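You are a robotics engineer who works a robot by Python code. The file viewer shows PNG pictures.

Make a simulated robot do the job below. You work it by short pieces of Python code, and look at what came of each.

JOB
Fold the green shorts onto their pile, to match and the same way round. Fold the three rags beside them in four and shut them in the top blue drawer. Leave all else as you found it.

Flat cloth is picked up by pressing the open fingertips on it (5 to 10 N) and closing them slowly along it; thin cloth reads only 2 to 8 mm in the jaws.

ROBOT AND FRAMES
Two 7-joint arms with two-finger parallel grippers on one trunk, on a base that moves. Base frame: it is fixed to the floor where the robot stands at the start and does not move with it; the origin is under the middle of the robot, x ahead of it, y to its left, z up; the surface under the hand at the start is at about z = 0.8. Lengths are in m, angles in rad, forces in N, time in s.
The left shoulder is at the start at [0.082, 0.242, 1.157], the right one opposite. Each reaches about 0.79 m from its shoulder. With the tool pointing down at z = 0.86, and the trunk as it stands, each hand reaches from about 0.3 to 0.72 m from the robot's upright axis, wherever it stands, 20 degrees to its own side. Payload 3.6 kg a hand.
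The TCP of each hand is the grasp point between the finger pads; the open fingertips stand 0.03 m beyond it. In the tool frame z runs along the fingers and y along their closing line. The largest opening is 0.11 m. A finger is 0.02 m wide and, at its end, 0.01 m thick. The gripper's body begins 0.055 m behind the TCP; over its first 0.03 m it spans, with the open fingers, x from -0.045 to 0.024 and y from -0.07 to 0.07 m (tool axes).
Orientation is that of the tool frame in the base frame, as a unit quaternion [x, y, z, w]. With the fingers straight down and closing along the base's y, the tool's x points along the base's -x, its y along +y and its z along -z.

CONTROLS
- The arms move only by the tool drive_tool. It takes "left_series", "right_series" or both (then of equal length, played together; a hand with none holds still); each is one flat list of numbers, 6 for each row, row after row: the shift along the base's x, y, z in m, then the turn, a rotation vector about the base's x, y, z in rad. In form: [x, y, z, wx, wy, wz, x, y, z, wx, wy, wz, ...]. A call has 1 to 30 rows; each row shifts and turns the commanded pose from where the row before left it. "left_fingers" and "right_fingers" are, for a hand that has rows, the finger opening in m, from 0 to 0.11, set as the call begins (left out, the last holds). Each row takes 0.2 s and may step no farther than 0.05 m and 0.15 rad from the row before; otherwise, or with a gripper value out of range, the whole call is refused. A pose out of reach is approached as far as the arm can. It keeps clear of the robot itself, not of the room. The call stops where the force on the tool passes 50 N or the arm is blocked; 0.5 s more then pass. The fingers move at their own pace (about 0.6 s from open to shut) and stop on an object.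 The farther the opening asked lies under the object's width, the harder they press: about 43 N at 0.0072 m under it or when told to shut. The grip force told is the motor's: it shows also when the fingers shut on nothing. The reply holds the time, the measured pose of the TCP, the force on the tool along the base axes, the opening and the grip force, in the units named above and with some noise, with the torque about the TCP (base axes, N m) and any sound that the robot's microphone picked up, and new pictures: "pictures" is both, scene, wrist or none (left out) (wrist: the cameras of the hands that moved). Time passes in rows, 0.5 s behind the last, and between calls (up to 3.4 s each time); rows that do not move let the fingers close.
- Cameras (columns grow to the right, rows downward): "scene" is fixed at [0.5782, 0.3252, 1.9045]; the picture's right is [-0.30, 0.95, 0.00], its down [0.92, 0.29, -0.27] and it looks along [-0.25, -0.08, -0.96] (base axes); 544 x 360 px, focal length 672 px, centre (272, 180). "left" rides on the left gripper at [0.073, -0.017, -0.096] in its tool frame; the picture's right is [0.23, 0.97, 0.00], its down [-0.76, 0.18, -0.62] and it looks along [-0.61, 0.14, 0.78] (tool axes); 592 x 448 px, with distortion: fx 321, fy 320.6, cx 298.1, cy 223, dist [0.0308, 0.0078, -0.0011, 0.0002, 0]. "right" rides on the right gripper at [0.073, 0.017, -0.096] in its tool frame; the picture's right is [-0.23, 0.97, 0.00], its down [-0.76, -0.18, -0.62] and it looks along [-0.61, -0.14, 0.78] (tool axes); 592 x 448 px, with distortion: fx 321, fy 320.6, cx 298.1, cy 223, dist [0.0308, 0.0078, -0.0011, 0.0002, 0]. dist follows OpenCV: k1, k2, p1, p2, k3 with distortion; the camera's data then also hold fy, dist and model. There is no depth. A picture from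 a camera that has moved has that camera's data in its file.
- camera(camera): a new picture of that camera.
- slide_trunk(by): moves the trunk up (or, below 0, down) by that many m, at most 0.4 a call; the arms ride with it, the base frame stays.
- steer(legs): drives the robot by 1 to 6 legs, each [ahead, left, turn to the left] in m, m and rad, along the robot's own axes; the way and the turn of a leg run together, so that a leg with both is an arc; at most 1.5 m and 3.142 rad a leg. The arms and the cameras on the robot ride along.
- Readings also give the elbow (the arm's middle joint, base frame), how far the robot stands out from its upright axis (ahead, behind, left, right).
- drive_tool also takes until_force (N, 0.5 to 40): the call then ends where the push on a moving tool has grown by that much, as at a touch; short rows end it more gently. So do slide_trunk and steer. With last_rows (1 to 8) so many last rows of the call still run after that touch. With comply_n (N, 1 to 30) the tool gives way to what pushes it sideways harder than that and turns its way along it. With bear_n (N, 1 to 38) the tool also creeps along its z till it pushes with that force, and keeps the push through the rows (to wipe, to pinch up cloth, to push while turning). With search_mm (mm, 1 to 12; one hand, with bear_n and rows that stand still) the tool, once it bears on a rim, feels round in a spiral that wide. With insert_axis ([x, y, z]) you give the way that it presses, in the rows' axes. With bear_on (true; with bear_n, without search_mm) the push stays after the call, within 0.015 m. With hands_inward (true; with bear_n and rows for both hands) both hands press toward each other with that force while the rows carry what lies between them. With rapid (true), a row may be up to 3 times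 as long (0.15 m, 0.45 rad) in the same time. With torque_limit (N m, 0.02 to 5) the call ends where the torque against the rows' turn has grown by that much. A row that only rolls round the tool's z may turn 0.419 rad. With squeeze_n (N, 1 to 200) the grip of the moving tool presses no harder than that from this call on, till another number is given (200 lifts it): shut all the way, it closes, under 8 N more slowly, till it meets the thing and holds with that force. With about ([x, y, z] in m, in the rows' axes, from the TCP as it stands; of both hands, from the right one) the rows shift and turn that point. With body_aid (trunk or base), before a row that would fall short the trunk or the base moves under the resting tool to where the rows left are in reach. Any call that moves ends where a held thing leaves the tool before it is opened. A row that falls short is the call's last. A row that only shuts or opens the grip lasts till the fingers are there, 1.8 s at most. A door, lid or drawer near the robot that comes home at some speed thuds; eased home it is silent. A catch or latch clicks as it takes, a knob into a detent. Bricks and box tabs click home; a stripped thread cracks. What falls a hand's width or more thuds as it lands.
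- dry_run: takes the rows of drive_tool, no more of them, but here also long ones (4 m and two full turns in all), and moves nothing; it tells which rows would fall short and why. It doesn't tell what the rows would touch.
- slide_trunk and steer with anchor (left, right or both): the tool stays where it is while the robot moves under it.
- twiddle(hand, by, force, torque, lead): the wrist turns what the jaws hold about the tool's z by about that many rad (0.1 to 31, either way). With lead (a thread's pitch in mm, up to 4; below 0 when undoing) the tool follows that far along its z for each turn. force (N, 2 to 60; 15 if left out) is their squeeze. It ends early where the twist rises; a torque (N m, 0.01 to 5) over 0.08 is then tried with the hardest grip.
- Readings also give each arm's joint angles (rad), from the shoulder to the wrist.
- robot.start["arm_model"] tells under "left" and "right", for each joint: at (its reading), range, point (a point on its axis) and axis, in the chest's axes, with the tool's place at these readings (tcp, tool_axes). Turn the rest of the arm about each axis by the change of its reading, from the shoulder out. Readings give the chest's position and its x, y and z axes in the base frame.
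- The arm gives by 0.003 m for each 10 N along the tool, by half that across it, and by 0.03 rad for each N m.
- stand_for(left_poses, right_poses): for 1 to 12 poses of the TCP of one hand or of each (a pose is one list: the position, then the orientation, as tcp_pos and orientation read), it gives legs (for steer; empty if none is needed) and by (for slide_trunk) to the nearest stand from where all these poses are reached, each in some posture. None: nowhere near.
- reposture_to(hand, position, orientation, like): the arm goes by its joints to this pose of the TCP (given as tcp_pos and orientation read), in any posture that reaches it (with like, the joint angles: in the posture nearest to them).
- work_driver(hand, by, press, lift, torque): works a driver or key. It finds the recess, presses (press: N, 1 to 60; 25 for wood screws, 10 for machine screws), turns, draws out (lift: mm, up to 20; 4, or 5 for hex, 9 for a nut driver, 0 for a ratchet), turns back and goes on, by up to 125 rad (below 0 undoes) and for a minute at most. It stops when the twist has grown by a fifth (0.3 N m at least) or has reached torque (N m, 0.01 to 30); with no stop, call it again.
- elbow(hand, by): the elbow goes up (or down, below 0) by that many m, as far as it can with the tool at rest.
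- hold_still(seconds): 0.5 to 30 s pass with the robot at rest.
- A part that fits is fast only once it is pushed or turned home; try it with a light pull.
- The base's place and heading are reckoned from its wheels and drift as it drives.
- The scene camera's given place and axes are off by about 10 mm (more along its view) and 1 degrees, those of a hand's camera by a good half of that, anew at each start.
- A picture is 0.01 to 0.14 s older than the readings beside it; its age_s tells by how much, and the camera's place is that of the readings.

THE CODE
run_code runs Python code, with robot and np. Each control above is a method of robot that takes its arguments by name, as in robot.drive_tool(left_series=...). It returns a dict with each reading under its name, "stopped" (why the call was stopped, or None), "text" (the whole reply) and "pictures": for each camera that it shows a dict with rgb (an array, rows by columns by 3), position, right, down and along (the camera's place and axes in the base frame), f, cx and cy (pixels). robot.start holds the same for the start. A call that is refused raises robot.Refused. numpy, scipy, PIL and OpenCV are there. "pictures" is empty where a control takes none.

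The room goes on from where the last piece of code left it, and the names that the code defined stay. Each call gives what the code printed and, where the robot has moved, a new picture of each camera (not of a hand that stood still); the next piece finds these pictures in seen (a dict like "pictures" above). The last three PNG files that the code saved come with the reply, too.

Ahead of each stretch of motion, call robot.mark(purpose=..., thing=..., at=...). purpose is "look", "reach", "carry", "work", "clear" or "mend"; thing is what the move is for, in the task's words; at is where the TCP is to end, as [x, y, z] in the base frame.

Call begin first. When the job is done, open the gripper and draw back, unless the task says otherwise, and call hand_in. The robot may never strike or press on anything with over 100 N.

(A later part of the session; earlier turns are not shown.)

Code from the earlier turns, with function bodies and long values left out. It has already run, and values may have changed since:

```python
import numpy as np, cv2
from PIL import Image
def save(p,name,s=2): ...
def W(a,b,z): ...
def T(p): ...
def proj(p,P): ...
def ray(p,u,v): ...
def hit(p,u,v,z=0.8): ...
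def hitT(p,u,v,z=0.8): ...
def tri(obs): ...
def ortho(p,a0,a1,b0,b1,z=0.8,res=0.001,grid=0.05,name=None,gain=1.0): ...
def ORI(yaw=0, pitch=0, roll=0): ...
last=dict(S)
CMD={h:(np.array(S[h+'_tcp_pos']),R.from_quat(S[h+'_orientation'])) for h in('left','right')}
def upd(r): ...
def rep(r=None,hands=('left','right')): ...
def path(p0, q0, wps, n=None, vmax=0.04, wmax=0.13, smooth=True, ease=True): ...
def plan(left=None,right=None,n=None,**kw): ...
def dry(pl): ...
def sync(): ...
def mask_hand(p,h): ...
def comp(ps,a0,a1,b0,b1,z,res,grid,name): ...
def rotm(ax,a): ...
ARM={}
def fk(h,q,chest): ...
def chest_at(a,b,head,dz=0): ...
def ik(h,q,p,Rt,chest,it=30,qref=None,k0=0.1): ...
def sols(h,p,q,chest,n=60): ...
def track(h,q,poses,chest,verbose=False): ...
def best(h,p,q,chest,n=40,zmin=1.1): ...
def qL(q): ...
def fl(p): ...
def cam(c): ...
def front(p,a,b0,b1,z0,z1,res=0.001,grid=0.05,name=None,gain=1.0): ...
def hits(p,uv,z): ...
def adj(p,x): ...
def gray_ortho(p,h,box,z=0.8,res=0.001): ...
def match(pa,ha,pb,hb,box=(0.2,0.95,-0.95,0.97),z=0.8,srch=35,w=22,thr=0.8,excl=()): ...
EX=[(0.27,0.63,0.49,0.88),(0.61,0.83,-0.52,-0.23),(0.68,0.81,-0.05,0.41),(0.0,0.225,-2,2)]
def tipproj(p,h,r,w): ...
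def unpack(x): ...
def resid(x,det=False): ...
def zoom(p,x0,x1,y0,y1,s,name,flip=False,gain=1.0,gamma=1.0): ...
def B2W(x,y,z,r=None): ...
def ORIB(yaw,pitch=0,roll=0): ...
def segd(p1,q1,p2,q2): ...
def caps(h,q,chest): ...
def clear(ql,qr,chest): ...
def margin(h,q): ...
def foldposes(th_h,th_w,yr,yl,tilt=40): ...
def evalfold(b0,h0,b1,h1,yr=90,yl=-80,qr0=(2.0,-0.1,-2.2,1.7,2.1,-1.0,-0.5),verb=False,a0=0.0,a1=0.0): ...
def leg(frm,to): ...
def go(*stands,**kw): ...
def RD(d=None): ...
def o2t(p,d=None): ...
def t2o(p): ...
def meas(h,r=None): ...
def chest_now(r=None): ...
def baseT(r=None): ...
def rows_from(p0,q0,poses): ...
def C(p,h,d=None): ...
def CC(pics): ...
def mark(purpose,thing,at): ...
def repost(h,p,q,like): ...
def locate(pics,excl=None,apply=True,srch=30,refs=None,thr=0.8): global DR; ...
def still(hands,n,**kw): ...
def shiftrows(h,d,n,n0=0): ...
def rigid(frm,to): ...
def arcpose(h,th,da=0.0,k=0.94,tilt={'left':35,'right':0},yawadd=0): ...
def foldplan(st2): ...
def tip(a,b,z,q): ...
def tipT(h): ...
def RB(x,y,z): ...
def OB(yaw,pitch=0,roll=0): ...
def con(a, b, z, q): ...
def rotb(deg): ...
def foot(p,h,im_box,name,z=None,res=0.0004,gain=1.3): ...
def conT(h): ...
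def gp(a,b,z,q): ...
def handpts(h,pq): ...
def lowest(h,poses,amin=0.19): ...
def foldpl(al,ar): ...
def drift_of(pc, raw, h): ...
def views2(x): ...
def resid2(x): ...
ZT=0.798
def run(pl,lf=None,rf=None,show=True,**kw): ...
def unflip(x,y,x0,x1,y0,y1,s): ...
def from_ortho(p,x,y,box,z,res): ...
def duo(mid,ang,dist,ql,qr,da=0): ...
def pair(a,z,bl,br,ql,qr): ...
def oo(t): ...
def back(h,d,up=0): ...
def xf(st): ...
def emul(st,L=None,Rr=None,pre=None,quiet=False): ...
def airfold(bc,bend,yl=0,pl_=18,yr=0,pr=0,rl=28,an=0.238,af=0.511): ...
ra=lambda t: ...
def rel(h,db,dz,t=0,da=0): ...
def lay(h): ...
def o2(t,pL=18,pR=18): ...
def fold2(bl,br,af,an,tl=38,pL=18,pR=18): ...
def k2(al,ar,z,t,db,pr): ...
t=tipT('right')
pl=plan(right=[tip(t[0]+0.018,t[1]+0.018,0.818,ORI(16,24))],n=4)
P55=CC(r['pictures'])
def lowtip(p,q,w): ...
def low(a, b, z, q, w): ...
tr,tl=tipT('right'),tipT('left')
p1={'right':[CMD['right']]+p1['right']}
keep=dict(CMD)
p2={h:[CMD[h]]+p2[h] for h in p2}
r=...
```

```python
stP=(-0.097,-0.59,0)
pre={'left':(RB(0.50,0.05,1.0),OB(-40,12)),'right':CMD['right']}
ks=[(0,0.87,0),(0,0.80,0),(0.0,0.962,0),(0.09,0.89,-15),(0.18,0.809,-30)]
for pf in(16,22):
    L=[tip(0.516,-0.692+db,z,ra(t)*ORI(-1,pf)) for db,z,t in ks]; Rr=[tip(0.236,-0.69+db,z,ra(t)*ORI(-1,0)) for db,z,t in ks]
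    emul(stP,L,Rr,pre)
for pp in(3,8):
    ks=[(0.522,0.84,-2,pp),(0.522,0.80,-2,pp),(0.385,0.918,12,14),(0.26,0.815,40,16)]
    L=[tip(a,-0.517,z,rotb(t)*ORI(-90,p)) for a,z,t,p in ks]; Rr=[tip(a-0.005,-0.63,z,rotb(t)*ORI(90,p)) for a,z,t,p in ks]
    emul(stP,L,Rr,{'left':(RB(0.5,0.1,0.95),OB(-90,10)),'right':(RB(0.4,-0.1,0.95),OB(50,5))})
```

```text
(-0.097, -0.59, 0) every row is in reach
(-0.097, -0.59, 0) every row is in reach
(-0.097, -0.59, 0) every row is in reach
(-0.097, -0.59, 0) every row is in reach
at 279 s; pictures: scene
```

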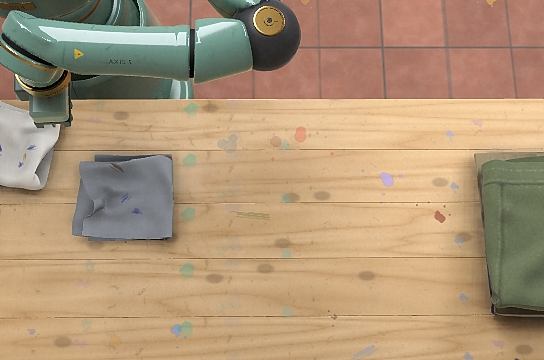

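```python
pl=plan(left=[(RB(0.47,0.06,0.985),OB(-45,12)),(RB(0.555,-0.045,1.0),OB(0,18))],right=[(RB(0.33,-0.10,1.0),OB(0,0))],wmax=0.14)
print(len(pl['left'])); r=dry(pl)
if 'every' in r['text']:
    mark("reach","the pink rag",W(0.236,-0.69,0.83))
    r=run(pl,lf=0.034,rf=0.034,pictures='wrist'); P58=CC(r['pictures'])
    r=go(stP)
    raw59={'scene':r['pictures']['scene'],'left':cam('left'),'right':cam('right')}
    locate(raw59,excl=EX+[(0.15,0.77,-0.5,0.85)],srch=25); P59=CC(raw59)
    ortho(P59['right'],0.17,0.52,-0.92,-0.46,z=ZT+0.002,res=0.0005,grid=0.02,name='o1.png',gain=1.2)
    ortho(P59['left'],0.40,0.62,-0.92,-0.46,z=ZT+0.002,res=0.0005,grid=0.02,name='o2.png',gain=1.1)
```

```text
13
every row is in reach
t 282.1 stopped None base [-0.0395, -0.2983, 0.254] trunk [-0.276, 0.487]
  left T [ 0.4546 -0.3184  1.0004] ypr [ 0.2 17.9  0.3] F [-0.2  0.3  0.2] w 0.0346 g 0.0 J [ 1.8   0.04 -1.58  1.34  1.9  -1.82  1.88] elb [ 0.28 -0.07  1.18]
  right T [ 0.2298 -0.3748  0.9994] ypr [0.1 0.4 0.1] F [-0.5  0.7  0.3] w 0.0344 g 0.0 J [ 1.94  0.58 -1.65  2.34  2.26 -1.78  2.3 ] elb [ 0.2  -0.68  1.21]
legs [[0.003, -0.315, -0.003]] base [-0.098 -0.598  0.381]
t 284.6 stopped None base [0.0428, -0.6098, 0.258] trunk [-0.276, 0.487]
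  left T [ 0.4592 -0.6367  1.0005] ypr [ 0.4 18.   0.3] F [-0.3  0.7 -0.2] w 0.0346 g 0.0 J [ 1.8   0.04 -1.58  1.34  1.89 -1.82  1.88] elb [ 0.26 -0.39  1.18]
  right T [ 0.2345 -0.695   0.9999] ypr [0.5 0.2 0.1] F [-0.5  0.8  0.1] w 0.0344 g 0.0 J [ 1.94  0.58 -1.65  2.34  2.26 -1.78  2.3 ] elb [ 0.2  -1.    1.21]
n 125 inl 113 shift [-0.0031  0.001   0.    ] deg 0.04 at [ 0.58 -0.61  0.  ]
   right 15 [0.0018 0.004  0.    ]
   left 110 [-0.0034  0.001   0.    ]
DR [0.0066 0.0065 0.0505] base [-0.102 -0.597  0.426]
at 285 s; pictures: scene, right, left, o1.png, o2.png
```

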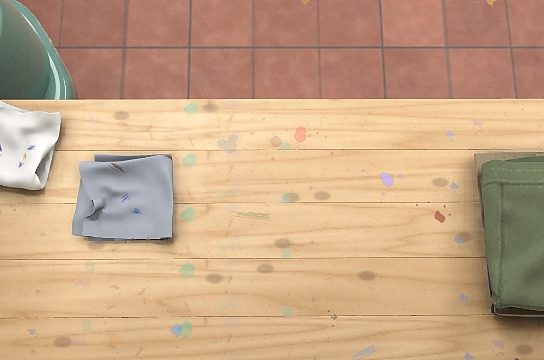

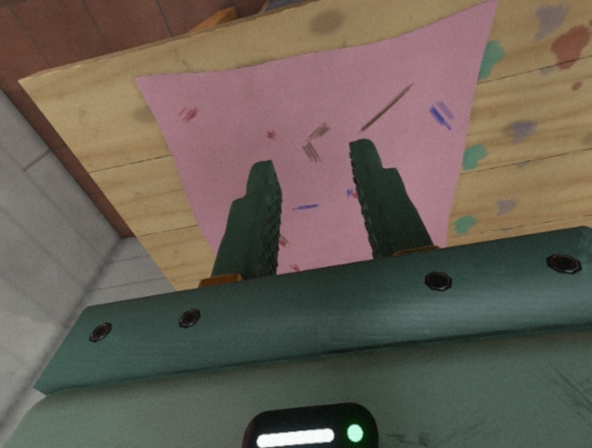

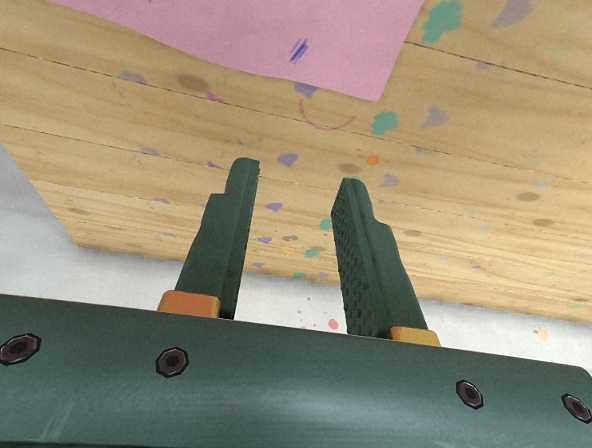

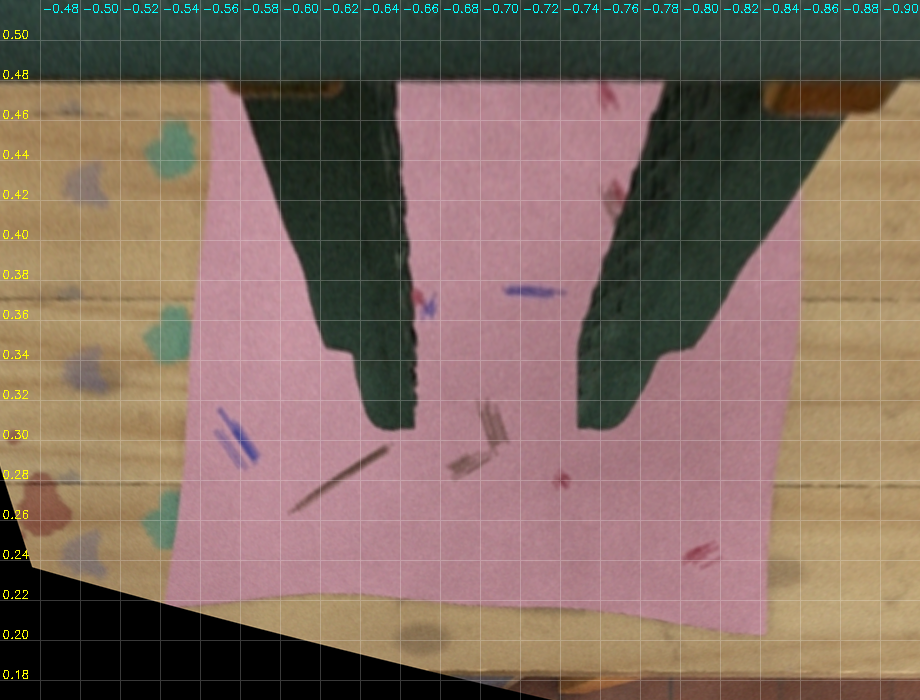

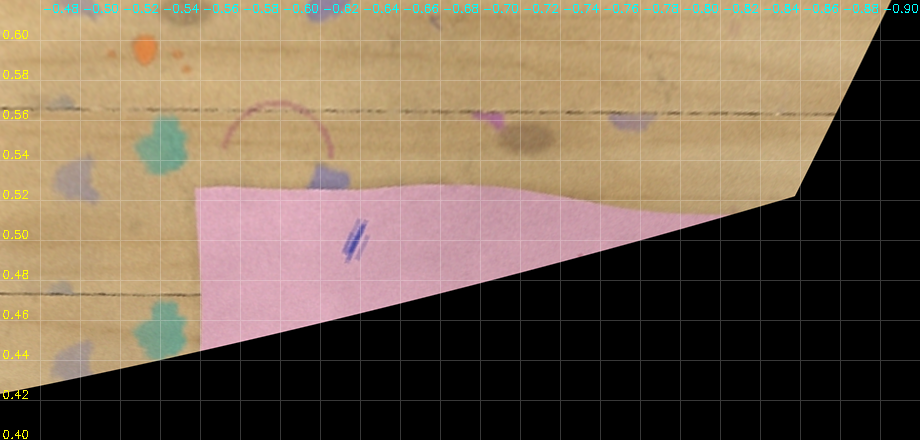

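```python
qf,qn=ORI(-1,18),ORI(-1,0)
pl=plan(left=[con(0.50,-0.70,0.90,qf),con(0.505,-0.7025,0.835,qf)],right=[tip(0.231,-0.7015,0.835,qn)])
r=dry(pl)
if 'every' in r['text']:
    mark("reach","the centre line of the pink rag",W(0.231,-0.7015,0.83))
    r=run(pl,pictures='wrist'); P60=CC(r['pictures'])
    _=foot(P60['right'],'right',(0.18,0.32,-0.88,-0.52),'o1.png',z=ZT+0.002); _=foot(P60['left'],'left',(0.44,0.58,-0.88,-0.52),'o2.png',z=ZT+0.002,gain=1.0)
```

```text
every row is in reach
t 286.1 stopped None base [0.0427, -0.6094, 0.258] trunk [-0.276, 0.487]
  left T [ 0.5049 -0.7024  0.8668] ypr [-1.1 17.8 -0.1] F [ 0.   0.  -0.6] w 0.0346 g 0.1 J [ 1.51 -0.37 -1.6   0.55  1.58 -1.46  1.39] elb [ 0.22 -0.51  1.1 ]
  right T [ 0.2307 -0.7015  0.865 ] ypr [-0.8 -0.3 -0.2] F [-0.4  0.3  0.4] w 0.0344 g 0.0 J [ 1.58  0.59 -1.81  2.29  1.77 -1.7   2.28] elb [ 0.19 -1.    1.11]
at 286 s; pictures: scene, right, left, o1.png, o2.png
```

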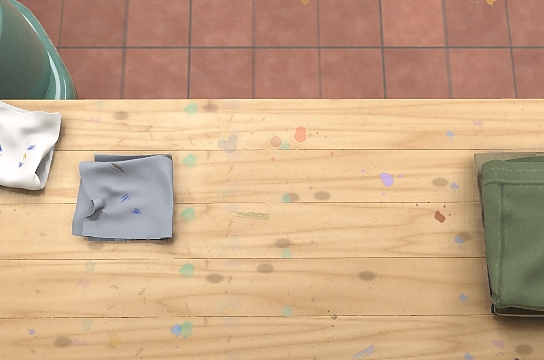

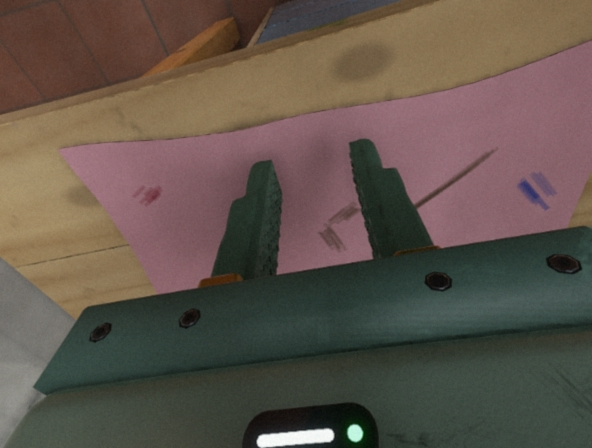

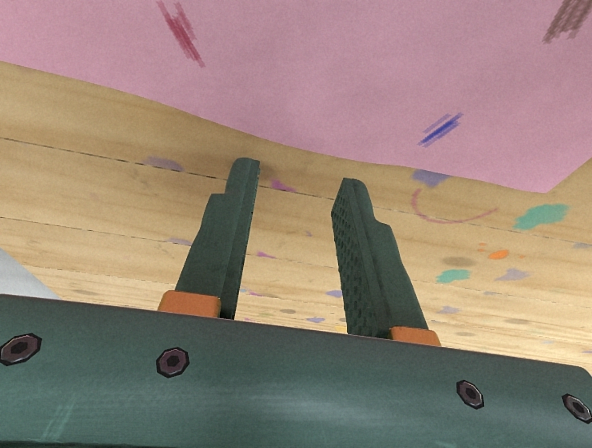

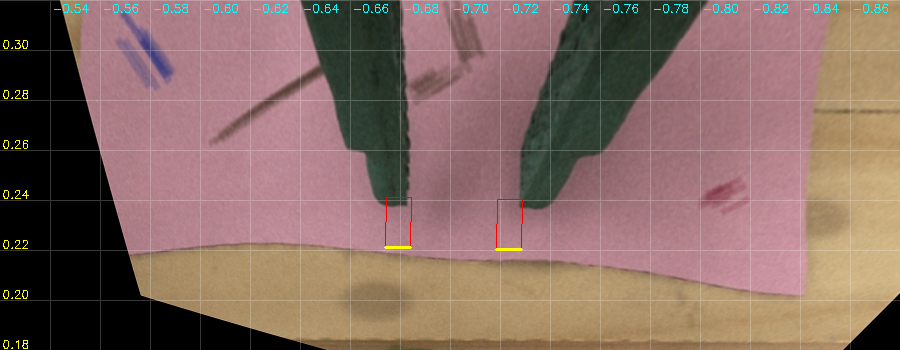

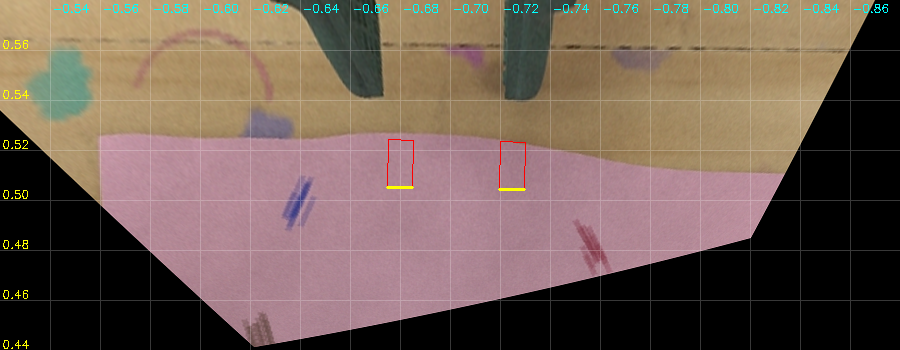

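```python
pl=plan(left=[con(0.507,-0.7045,0.805,qf)],right=[tip(0.230,-0.700,0.805,qn)],n=3)
run(pl,show=False)
r=still(('left','right'),5,bear_n=6,insert_axis=[0,0,-1],show=False); print(tipT('left'),tipT('right'))
mark("work","pinch the pink rag's centre line",CMD['right'][0])
r=still(('left','right'),5,lf=0.0,rf=0.0,bear_n=6,insert_axis=[0,0,-1],squeeze_n=35)
G={h:tipT(h) for h in('left','right')}; GQ={'left':qf,'right':qn}; print(G)
if min(last['left_width'],last['right_width'])>0.0012:
    pl=plan(left=[rel('left',0,0.04),rel('left',0.004,0.162)],right=[rel('right',0,0.04),rel('right',0.0,0.162)],vmax=0.026)
    r=dry(pl)
    if 'every' in r['text']:
        mark("work","fold the pink rag in half",pl['right'][-1][0])
        r=run(pl,pictures='wrist'); P61=CC(r['pictures'])
```

```text
[ 0.51384029 -0.70301359  0.80899618] [ 0.22993422 -0.70067907  0.80080048]
t 293.9 stopped None base [0.0427, -0.6095, 0.258] trunk [-0.276, 0.487]
  left T [ 0.5032 -0.7014  0.832 ] ypr [-1.2 18.1 -0.1] F [ 0.4 -0.2  2.5] w 0.0 g 26.6 J [ 1.44 -0.42 -1.61  0.43  1.51 -1.36  1.31] elb [ 0.21 -0.52  1.08]
  right T [ 0.2294 -0.7004  0.8308] ypr [-1.3  0.3 -0. ] F [0.5 0.3 4. ] w 0.0 g 16.2 J [ 1.49  0.58 -1.84  2.24  1.64 -1.67  2.26] elb [ 0.19 -1.    1.08]
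{'left': array([ 0.51248241, -0.70164016,  0.80347786]), 'right': array([ 0.22956738, -0.70039156,  0.80080054])}
at 294 s; pictures: scene, right, left
```

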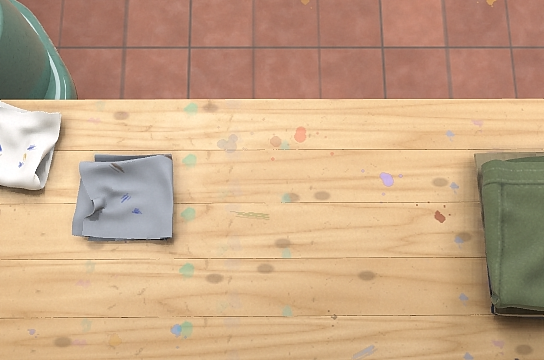

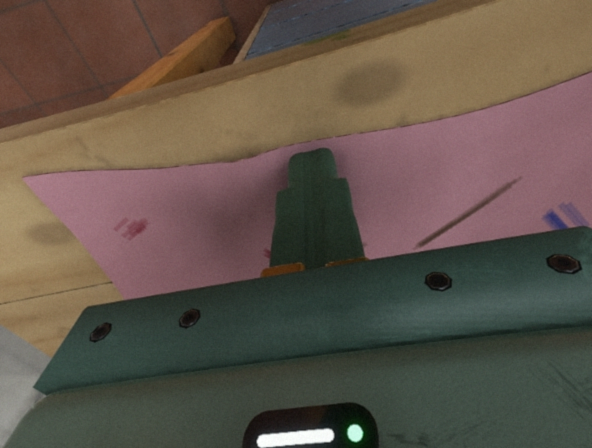

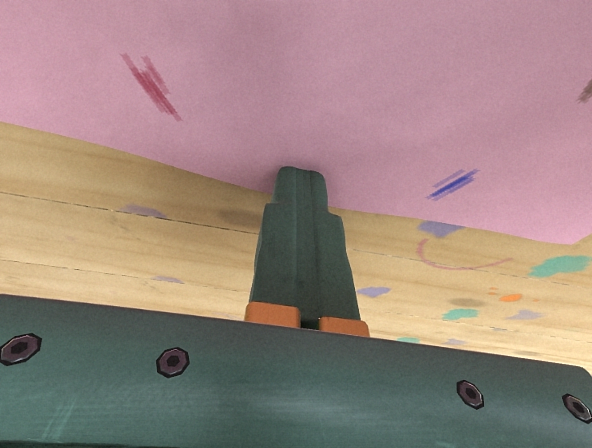

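```python
print(r['text'])
print(ARM['left']['rng'].round(2))
for pf in(18,26,32):
    qq=ORI(-1,pf); print(pf); dry({'left':[con(0.507,-0.7045,0.806,qq),con(0.507,-0.7045,0.795,qq)]})
```

```text
t: 293.9
left_tcp_pos: [0.6545, -0.5609, 0.832]
left_orientation: [-0.113, 0.981, 0.017, 0.156]
left_ft_force: [0.4, -0.1, 2.5]
left_mean force: [0.29, -0.05, 1.6]
left_moment: [0.05, 0.03, 0.02]
left_width: 0.0
left_gripper_force: 26.6
left_joint angles: [1.443, -0.417, -1.614, 0.429, 1.513, -1.365, 1.311]
left_elbow: [0.351, -0.4361, 1.079]
left hand out of reach, approached as far as the arm can: row 2 (row 2: joint 2 at its end (1 is at the shoulder); short by 0.0 m and 0.0 rad)
right_tcp_pos: [0.389, -0.6278, 0.8308]
right_orientation: [-0.114, 0.993, 0.0, 0.003]
right_ft_force: [0.4, 0.4, 4.0]
right_mean force: [-0.53, -0.28, 6.78]
right_moment: [-0.07, -0.08, 0.01]
right_width: 0.0
right_gripper_force: 16.2
right_joint angles: [1.491, 0.578, -1.843, 2.241, 1.644, -1.67, 2.265]
right_elbow: [0.4779, -0.8962, 1.084]
left joints allow a turn about the tool's z of: [4.189, -1.571]
right joints allow a turn about the tool's z of: [0.698, -5.236]
trunk travel left (down, up): [-0.276, 0.487]
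robot x, y, heading: [0.0427, -0.6095, 0.258]
stands out: [0.63, 0.31, 0.31, 0.46]
chest position: [0.1026, -0.593, 1.1632]
chest axes: [[0.953, 0.2512, -0.1696], [-0.2549, 0.967, 0.0001], [0.164, 0.0431, 0.9855]]
[[-1.15  2.97]
 [-0.4   2.57]
 [-2.57  2.57]
 [ 0.03  2.51]
 [-2.86  2.86]
 [-2.86  2.86]
 [-3.    3.  ]]
18
left hand would fall short: row 1 (row 1: joint 2 at its end (1 is at the shoulder); short by 0.008 m and 0.0 rad; the last pose is in reach with the trunk moved by -0.1 m; with body_aid the robot looks for a place from which the rows are in reach)
26
every row is in reach
32
every row is in reach
at 294 s; pictures: scene
```

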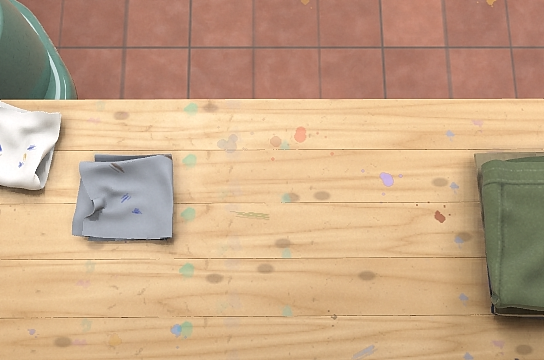

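```python
qf=ORI(-1,28)
pl=plan(left=[con(0.507,-0.7045,0.808,ORI(-1,24)),con(0.508,-0.7045,0.804,qf)],right=[tip(0.230,-0.700,0.807,qn),tip(0.230,-0.700,0.804,qn)],n=4)
r=dry({'left':pl['left']+[con(0.508,-0.7045,0.79,qf),tip(0.517,-0.70,0.966,qf),tip(0.517,-0.52,0.812,ra(-30)*qf)],'right':pl['right']+[pl['right'][-1],tip(0.23,-0.70,0.962,qn),tip(0.23,-0.52,0.81,ra(-30)*qn)]})
if 'every' in r['text']:
    mark("mend","the missed pinch on the pink rag",pl['right'][-1][0])
    run(pl,lf=0.036,rf=0.036,show=False)
    r=still(('left','right'),5,bear_n=7.5,insert_axis=[0,0,-1]); print(tipT('left'),tipT('right'),'out of reach' in r['text'])
    if 'out of reach' not in r['text'] and min(last['left_ft_force'][2],last['right_ft_force'][2])>5:
        mark("work","pinch the pink rag's centre line",CMD['right'][0])
        r=still(('left','right'),6,lf=0.0,rf=0.0,bear_n=7.5,insert_axis=[0,0,-1],squeeze_n=35)
```

```text
every row is in reach
t 296.3 stopped None base [0.0427, -0.6094, 0.258] trunk [-0.276, 0.487]
  left T [ 0.504  -0.7054  0.8315] ypr [-0.8 28.5  0.2] F [2.  0.2 7.7] w 0.0359 g 0.0 J [ 1.45 -0.31 -1.73  0.72  1.32 -1.31  1.59] elb [ 0.22 -0.49  1.07]
  right T [ 0.2302 -0.6997  0.8306] ypr [-0.8 -0.1  0.1] F [-1.5  0.   8.1] w 0.0361 g 0.3 J [ 1.49  0.58 -1.84  2.23  1.65 -1.66  2.24] elb [ 0.19 -1.    1.08]
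[ 0.51832211 -0.70549134  0.80513285] [ 0.23011703 -0.69967346  0.80060012] False
t 302.5 stopped None base [0.0427, -0.6095, 0.258] trunk [-0.276, 0.487]
  left T [ 0.5037 -0.7057  0.8316] ypr [-0.9 28.3  0. ] F [-1.1 -0.2  6.4] w 0.0021 g 43.0 J [ 1.45 -0.31 -1.72  0.72  1.32 -1.31  1.58] elb [ 0.22 -0.49  1.07]
  right T [ 0.2302 -0.6997  0.8306] ypr [-0.8  0.1  0.2] F [-0.8 -0.8  9.8] w 0.0 g 2.3 J [ 1.49  0.58 -1.84  2.23  1.65 -1.66  2.24] elb [ 0.19 -1.    1.08]
at 303 s; pictures: scene, left
```

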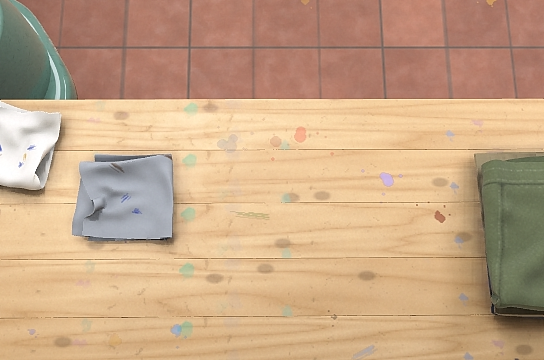

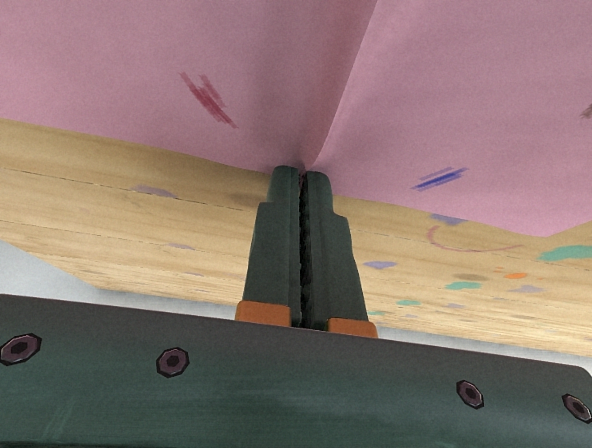

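```python
print(r['text']); pr_=cam('right'); save(pr_['rgb'],'o1.png',2); zoom(pr_,200,440,60,260,4,'o2.png',gain=1.5)
```

```text
t: 302.5
left_tcp_pos: [0.6561, -0.5649, 0.8316]
left_orientation: [-0.114, 0.963, 0.029, 0.243]
left_ft_force: [-1.0, -0.5, 6.4]
left_mean force: [-1.24, -0.29, 7.03]
left_moment: [0.01, -0.07, 0.01]
left_width: 0.0021
left_gripper_force: 43.0
left_joint angles: [1.45, -0.312, -1.723, 0.719, 1.319, -1.309, 1.583]
left_elbow: [0.3569, -0.4039, 1.073]
right_tcp_pos: [0.3896, -0.627, 0.8306]
right_orientation: [-0.118, 0.993, 0.002, 0.001]
right_ft_force: [-0.5, -1.0, 9.8]
right_mean force: [-0.19, -0.33, 7.39]
right_moment: [-0.13, -0.04, 0.01]
right_width: 0.0
right_gripper_force: 2.3
right_joint angles: [1.489, 0.579, -1.84, 2.234, 1.648, -1.663, 2.243]
right_elbow: [0.4769, -0.8959, 1.0839]
left joints allow a turn about the tool's z of: [4.538, -1.396]
right joints allow a turn about the tool's z of: [0.698, -5.236]
trunk travel left (down, up): [-0.276, 0.487]
robot x, y, heading: [0.0427, -0.6095, 0.258]
stands out: [0.62, 0.31, 0.31, 0.46]
chest position: [0.1017, -0.5929, 1.1632]
chest axes: [[0.9531, 0.2512, -0.1688], [-0.2549, 0.967, 0.0], [0.1633, 0.043, 0.9856]]
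at 303 s; pictures: o1.png, o2.png
```

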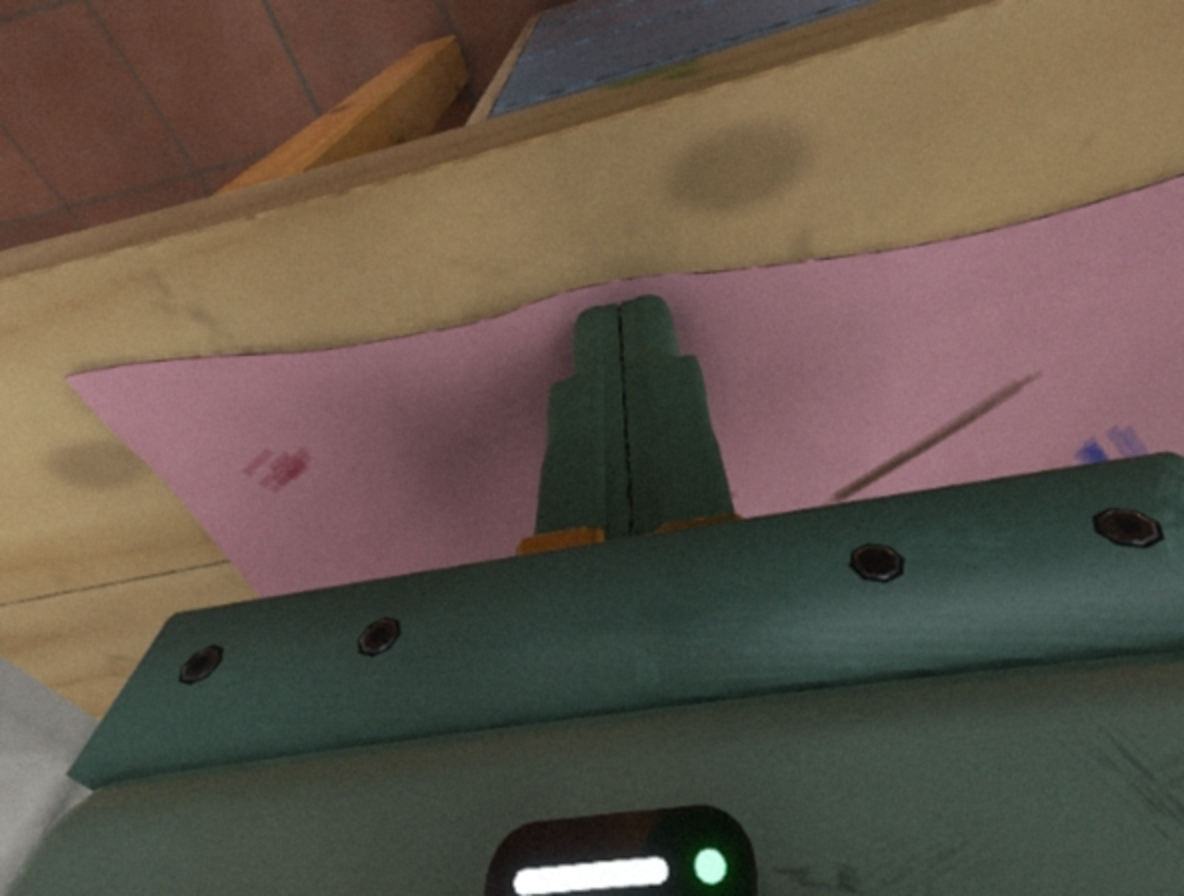

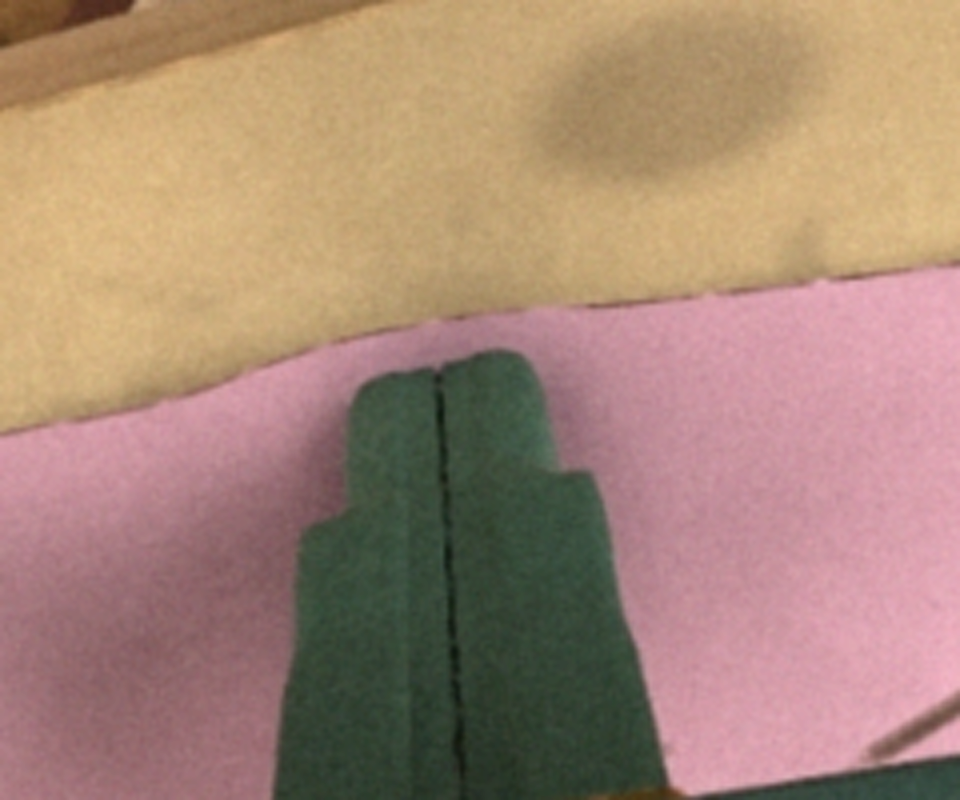

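```python
mark("mend","the missed pinch on the pink rag",W(0.231,-0.700,0.83))
pl=plan(right=[tip(0.232,-0.699,0.806,ORI(-1,0,-0.6))],n=2); pl['right']+=[pl['right'][-1]]
run(pl,rf=0.05); m0=T(np.array(last['right_moment'])); print('free moment',m0)
r=still(('right',),6,bear_n=7,insert_axis=[0,0,-1],pictures='wrist'); m1=T(np.array(last['right_moment'])); F=T(np.array(last['right_ft_force']))
print(tipT('right'),m1-m0,F,'b offset',((m1-m0)[0]-0.03*F[1])/F[2])
P62=CC(r['pictures']); _=foot(P62['right'],'right',(0.18,0.32,-0.88,-0.52),'o1.png',z=ZT+0.002)
```

```text
t 304.1 stopped None base [0.0427, -0.6095, 0.258] trunk [-0.277, 0.487]
  right T [ 0.2327 -0.6986  0.8325] ypr [-1.1 -0.2 -0.4] F [-0.6  0.8  0.3] w 0.0502 g 0.1 J [ 1.5   0.57 -1.84  2.22  1.67 -1.67  2.25] elb [ 0.19 -0.99  1.09]
free moment [-0.10901842 -0.08133255  0.        ]
t 305.4 stopped None base [0.0427, -0.6095, 0.258] trunk [-0.277, 0.487]
  right T [ 0.2321 -0.6993  0.8306] ypr [-1.1 -0.2 -0.3] F [-0.4 -0.7  6.7] w 0.0502 g 0.1 J [ 1.49  0.57 -1.84  2.22  1.66 -1.67  2.25] elb [ 0.19 -1.    1.08]
[ 0.23205178 -0.69948558  0.8006006 ] [ 0.05071659 -0.00527517  0.        ] [-0.42821344 -0.70472211  6.7       ] b offset 0.010725112625090613
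at 305 s; pictures: scene, right, o1.png
```

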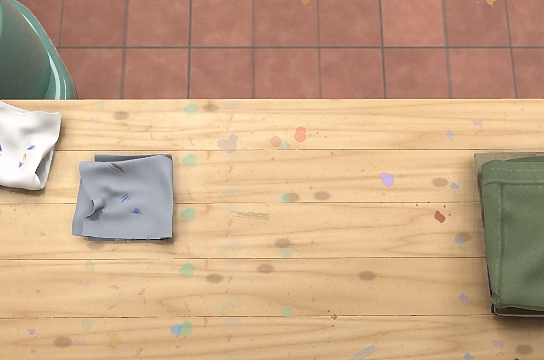

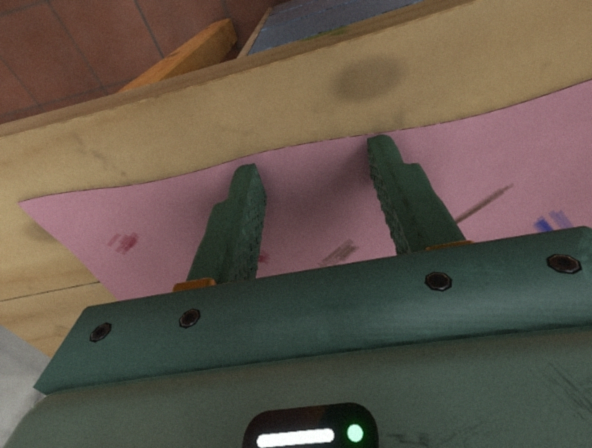

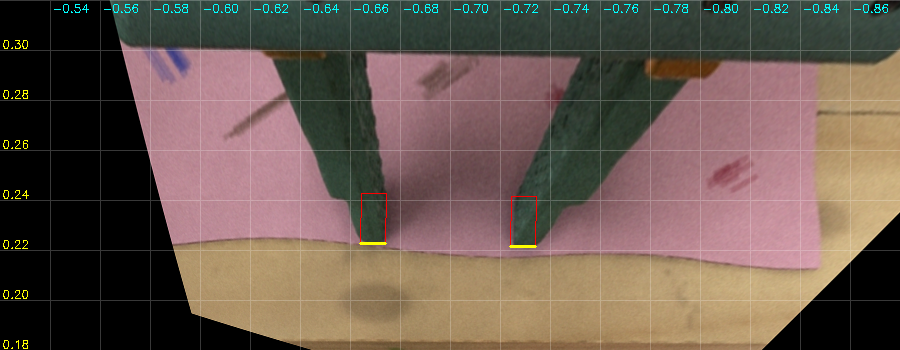

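```python
pl=plan(right=[tip(0.2335,-0.7025,0.8045,ORI(-1,0,-0.2)),tip(0.234,-0.7065,0.8035,ORI(-1,0,-0.2))],n=2)
run(pl,show=False)
r=still(('right',),5,bear_n=6,insert_axis=[0,0,-1]); print(tipT('right'))
mark("work","pinch the pink rag's centre line",CMD['right'][0])
r=still(('right',),6,rf=0.0,bear_n=6,insert_axis=[0,0,-1],squeeze_n=35,pictures='wrist'); print(tipT('right'))
```

```text
t 307.4 stopped None base [0.0427, -0.6095, 0.258] trunk [-0.277, 0.487]
  right T [ 0.2344 -0.7057  0.8306] ypr [-1.1 -0.2 -0.3] F [-0.5 -0.4  6.3] w 0.0502 g 0.0 J [ 1.5   0.6  -1.84  2.22  1.66 -1.66  2.23] elb [ 0.19 -1.    1.09]
[ 0.23434462 -0.70585291  0.8006006 ]
t 310.2 stopped None base [0.0427, -0.6095, 0.258] trunk [-0.277, 0.487]
  right T [ 0.2343 -0.7058  0.8306] ypr [-1.1  0.  -0.6] F [-0.5  0.3  6.5] w 0.0025 g 35.1 J [ 1.5   0.59 -1.84  2.23  1.66 -1.67  2.24] elb [ 0.19 -1.    1.09]
[ 0.2343257  -0.70606012  0.80060156]
at 310 s; pictures: scene, right
```

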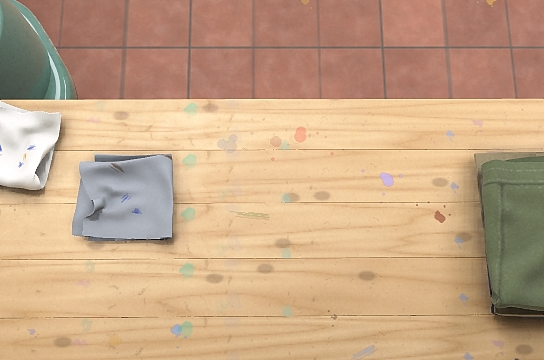

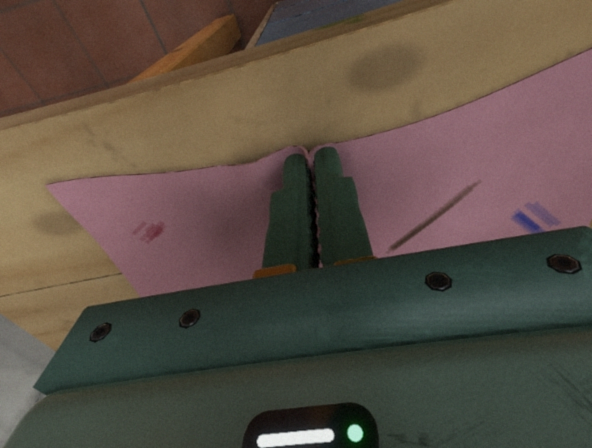

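```python
G={h:tipT(h) for h in('left','right')}; GQ={'left':qf,'right':qn}; print(G)
pl=plan(left=[rel('left',0,0.04),rel('left',0.002,0.162)],right=[rel('right',0,0.036),rel('right',0.002,0.156)],vmax=0.026)
r=dry(pl)
if 'every' in r['text']:
    mark("work","fold the pink rag in half",pl['right'][-1][0])
    r=run(pl,pictures='wrist'); P63=CC(r['pictures'])
```

```text
{'left': array([ 0.51807503, -0.70588118,  0.80519248]), 'right': array([ 0.2343257 , -0.70606012,  0.80060156])}
every row is in reach
t 312.2 stopped None base [0.0427, -0.6095, 0.258] trunk [-0.277, 0.487]
  left T [ 0.5036 -0.7042  0.9902] ypr [-0.7 28.   0. ] F [-0.2  0.2 -0.1] w 0.0021 g 43.2 J [ 1.73 -0.22 -1.55  0.97  1.6  -1.67  1.71] elb [ 0.25 -0.46  1.16]
  right T [ 0.2343 -0.7046  0.985 ] ypr [-0.8 -0.1  0.1] F [-0.2  0.6  0.4] w 0.0025 g 35.3 J [ 1.93  0.62 -1.7   2.35  2.2  -1.74  2.28] elb [ 0.19 -1.01  1.21]
at 312 s; pictures: scene, right, left
```

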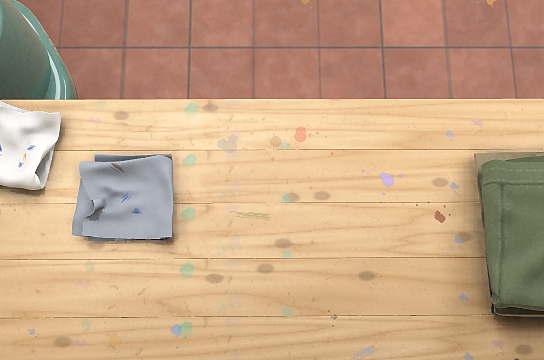

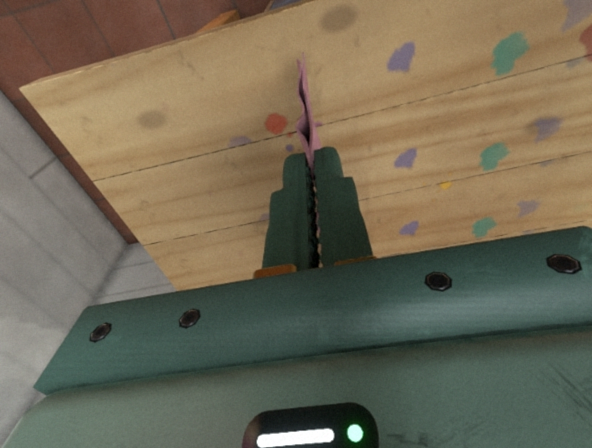

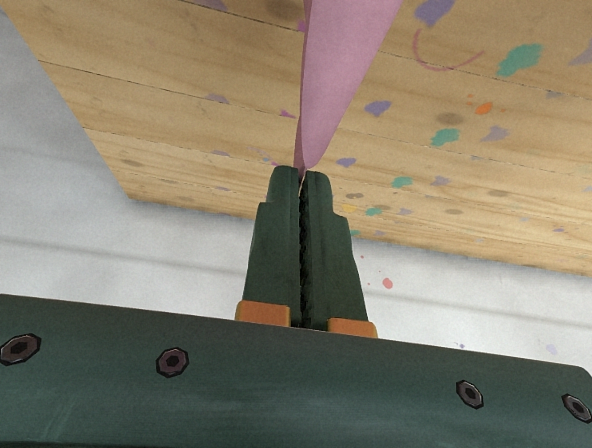

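```python
def lay(h,d=0): return [rel(h,0.042+d,0.130+d,-4),rel(h,0.124+d,0.057,-19),rel(h,0.181+d,0.010,-32)]
pl=plan(left=lay('left'),right=lay('right',-0.005),vmax=0.022)
print(len(pl['left']),lowest('left',pl['left']),lowest('right',pl['right']),lowtip(*pl['left'][-1],0.016),lowtip(*pl['right'][-1],0.016)); r=dry(pl)
if 'every' in r['text']:
    r=run(pl,pictures='wrist'); P64=CC(r['pictures'])
    a=ortho(P64['right'],0.18,0.40,-0.72,-0.48,z=ZT+0.003,res=0.0004,grid=0.02,gain=1.3); b=ortho(P64['left'],0.38,0.60,-0.72,-0.48,z=ZT+0.003,res=0.0004,grid=0.02,gain=1.1)
    Image.fromarray(np.hstack([a[:550],b[:550]])).save('o1.png')
```

```text
13 [ 0.458 -0.431  0.832] [ 0.212 -0.425  0.845] 0.8015923870487576 0.8009719834396556
every row is in reach
t 316.5 stopped None base [0.0427, -0.6095, 0.258] trunk [-0.277, 0.487]
  left T [ 0.5044 -0.5093  0.8367] ypr [ 14.8  23.9 -35.4] F [-0.3 -0.   0.8] w 0.0021 g 43.7 J [ 1.28  0.57 -1.47  1.51  1.24 -0.79  1.36] elb [ 0.21 -0.22  1.04]
  right T [ 0.2348 -0.5136  0.8354] ypr [ -0.9   0.8 -31.9] F [-0.9  0.7  0.5] w 0.0025 g 35.1 J [ 1.54 -0.41 -1.94  1.26  2.36 -2.25  2.55] elb [ 0.21 -0.7   1.09]
at 317 s; pictures: scene, right, left, o1.png
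```

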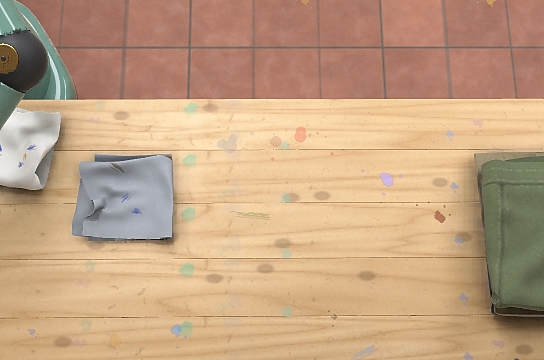

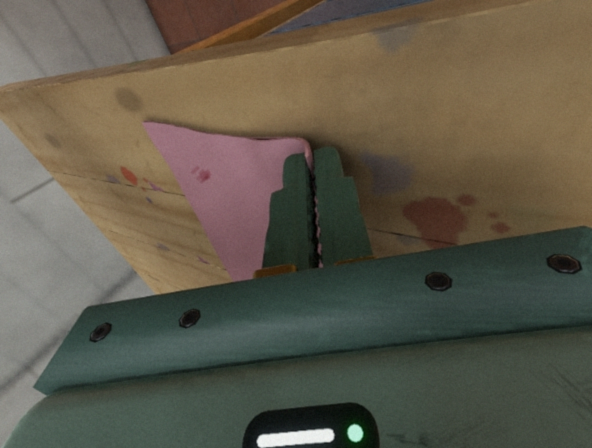

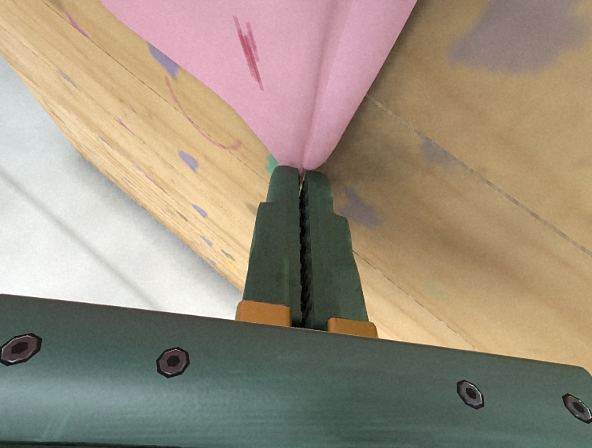

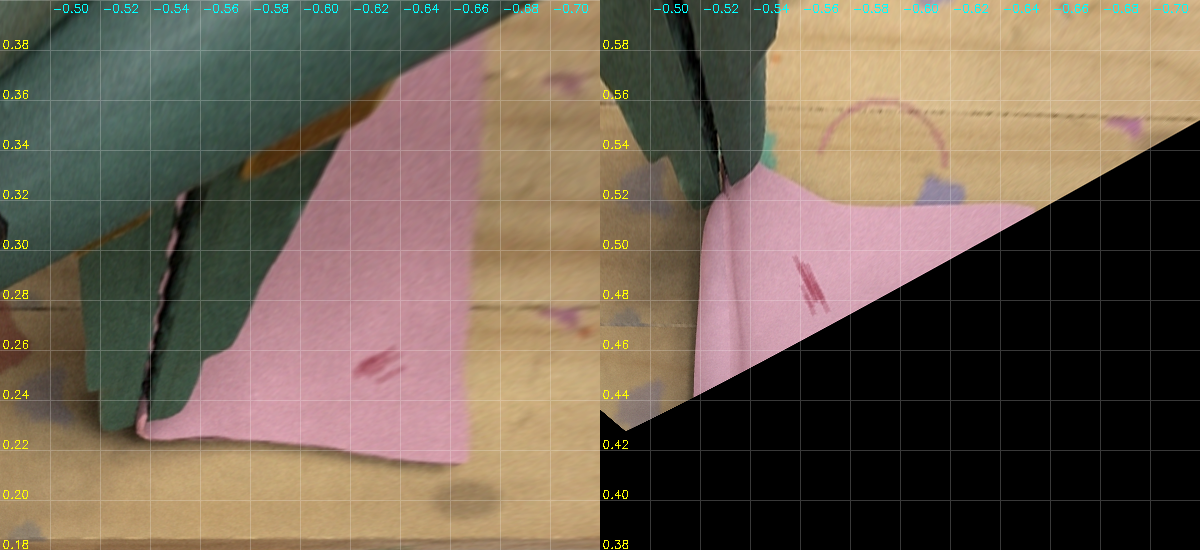

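```python
ql2,qr2=rotb(-2)*ORI(-90,4),rotb(-2)*ORI(90,4)
pl=plan(left=[back('left',0.03,0.004),(W(0.50,-0.47,0.92),ORI(-35,16,-16)),tip(0.512,-0.535,0.848,ql2)],
        right=[back('right',0.03,0.004),(W(0.33,-0.59,0.93),ORI(30,3,-12)),(W(0.48,-0.655,0.91),ORI(80,6,0)),tip(0.505,-0.652,0.848,qr2)],vmax=0.04)
pl={h:[CMD[h]]+pl[h] for h in pl}
print(len(pl['left']))
r=dry({'left':pl['left']+[tip(0.516,-0.535,0.79,ql2)],'right':pl['right']+[tip(0.512,-0.645,0.79,qr2)]})
if 'every' in r['text']:
    mark("reach","the far corners of the halved pink rag",W(0.508,-0.65,0.83))
    r=run(pl,lf=0.016,rf=0.016,pictures='wrist'); P65=CC(r['pictures'])
    _=foot(P65['right'],'right',(0.42,0.58,-0.71,-0.57),'o1.png',z=ZT+0.003,res=0.0002,gain=1.5); _=foot(P65['left'],'left',(0.42,0.58,-0.62,-0.48),'o2.png',z=ZT+0.003,gain=1.1,res=0.0002)
```

```text
18
every row is in reach
t 322.1 stopped None base [0.0427, -0.6095, 0.258] trunk [-0.277, 0.487]
  left T [ 0.5133 -0.5338  0.8784] ypr [-90.    4.   -2.2] F [-0.2 -0.4 -0.2] w 0.016 g 0.0 J [ 1.54  0.09 -1.49  0.81  2.   -1.76 -0.31] elb [ 0.26 -0.37  1.1 ]
  right T [ 0.5057 -0.6553  0.8784] ypr [89.9  3.9  2.1] F [-0.5 -0.2  0.4] w 0.0163 g 0.1 J [ 1.26  0.02 -0.83  0.92  1.58 -2.19 -0.16] elb [ 0.22 -0.84  1.03]
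at 322 s; pictures: scene, right, left, o1.png, o2.png
```

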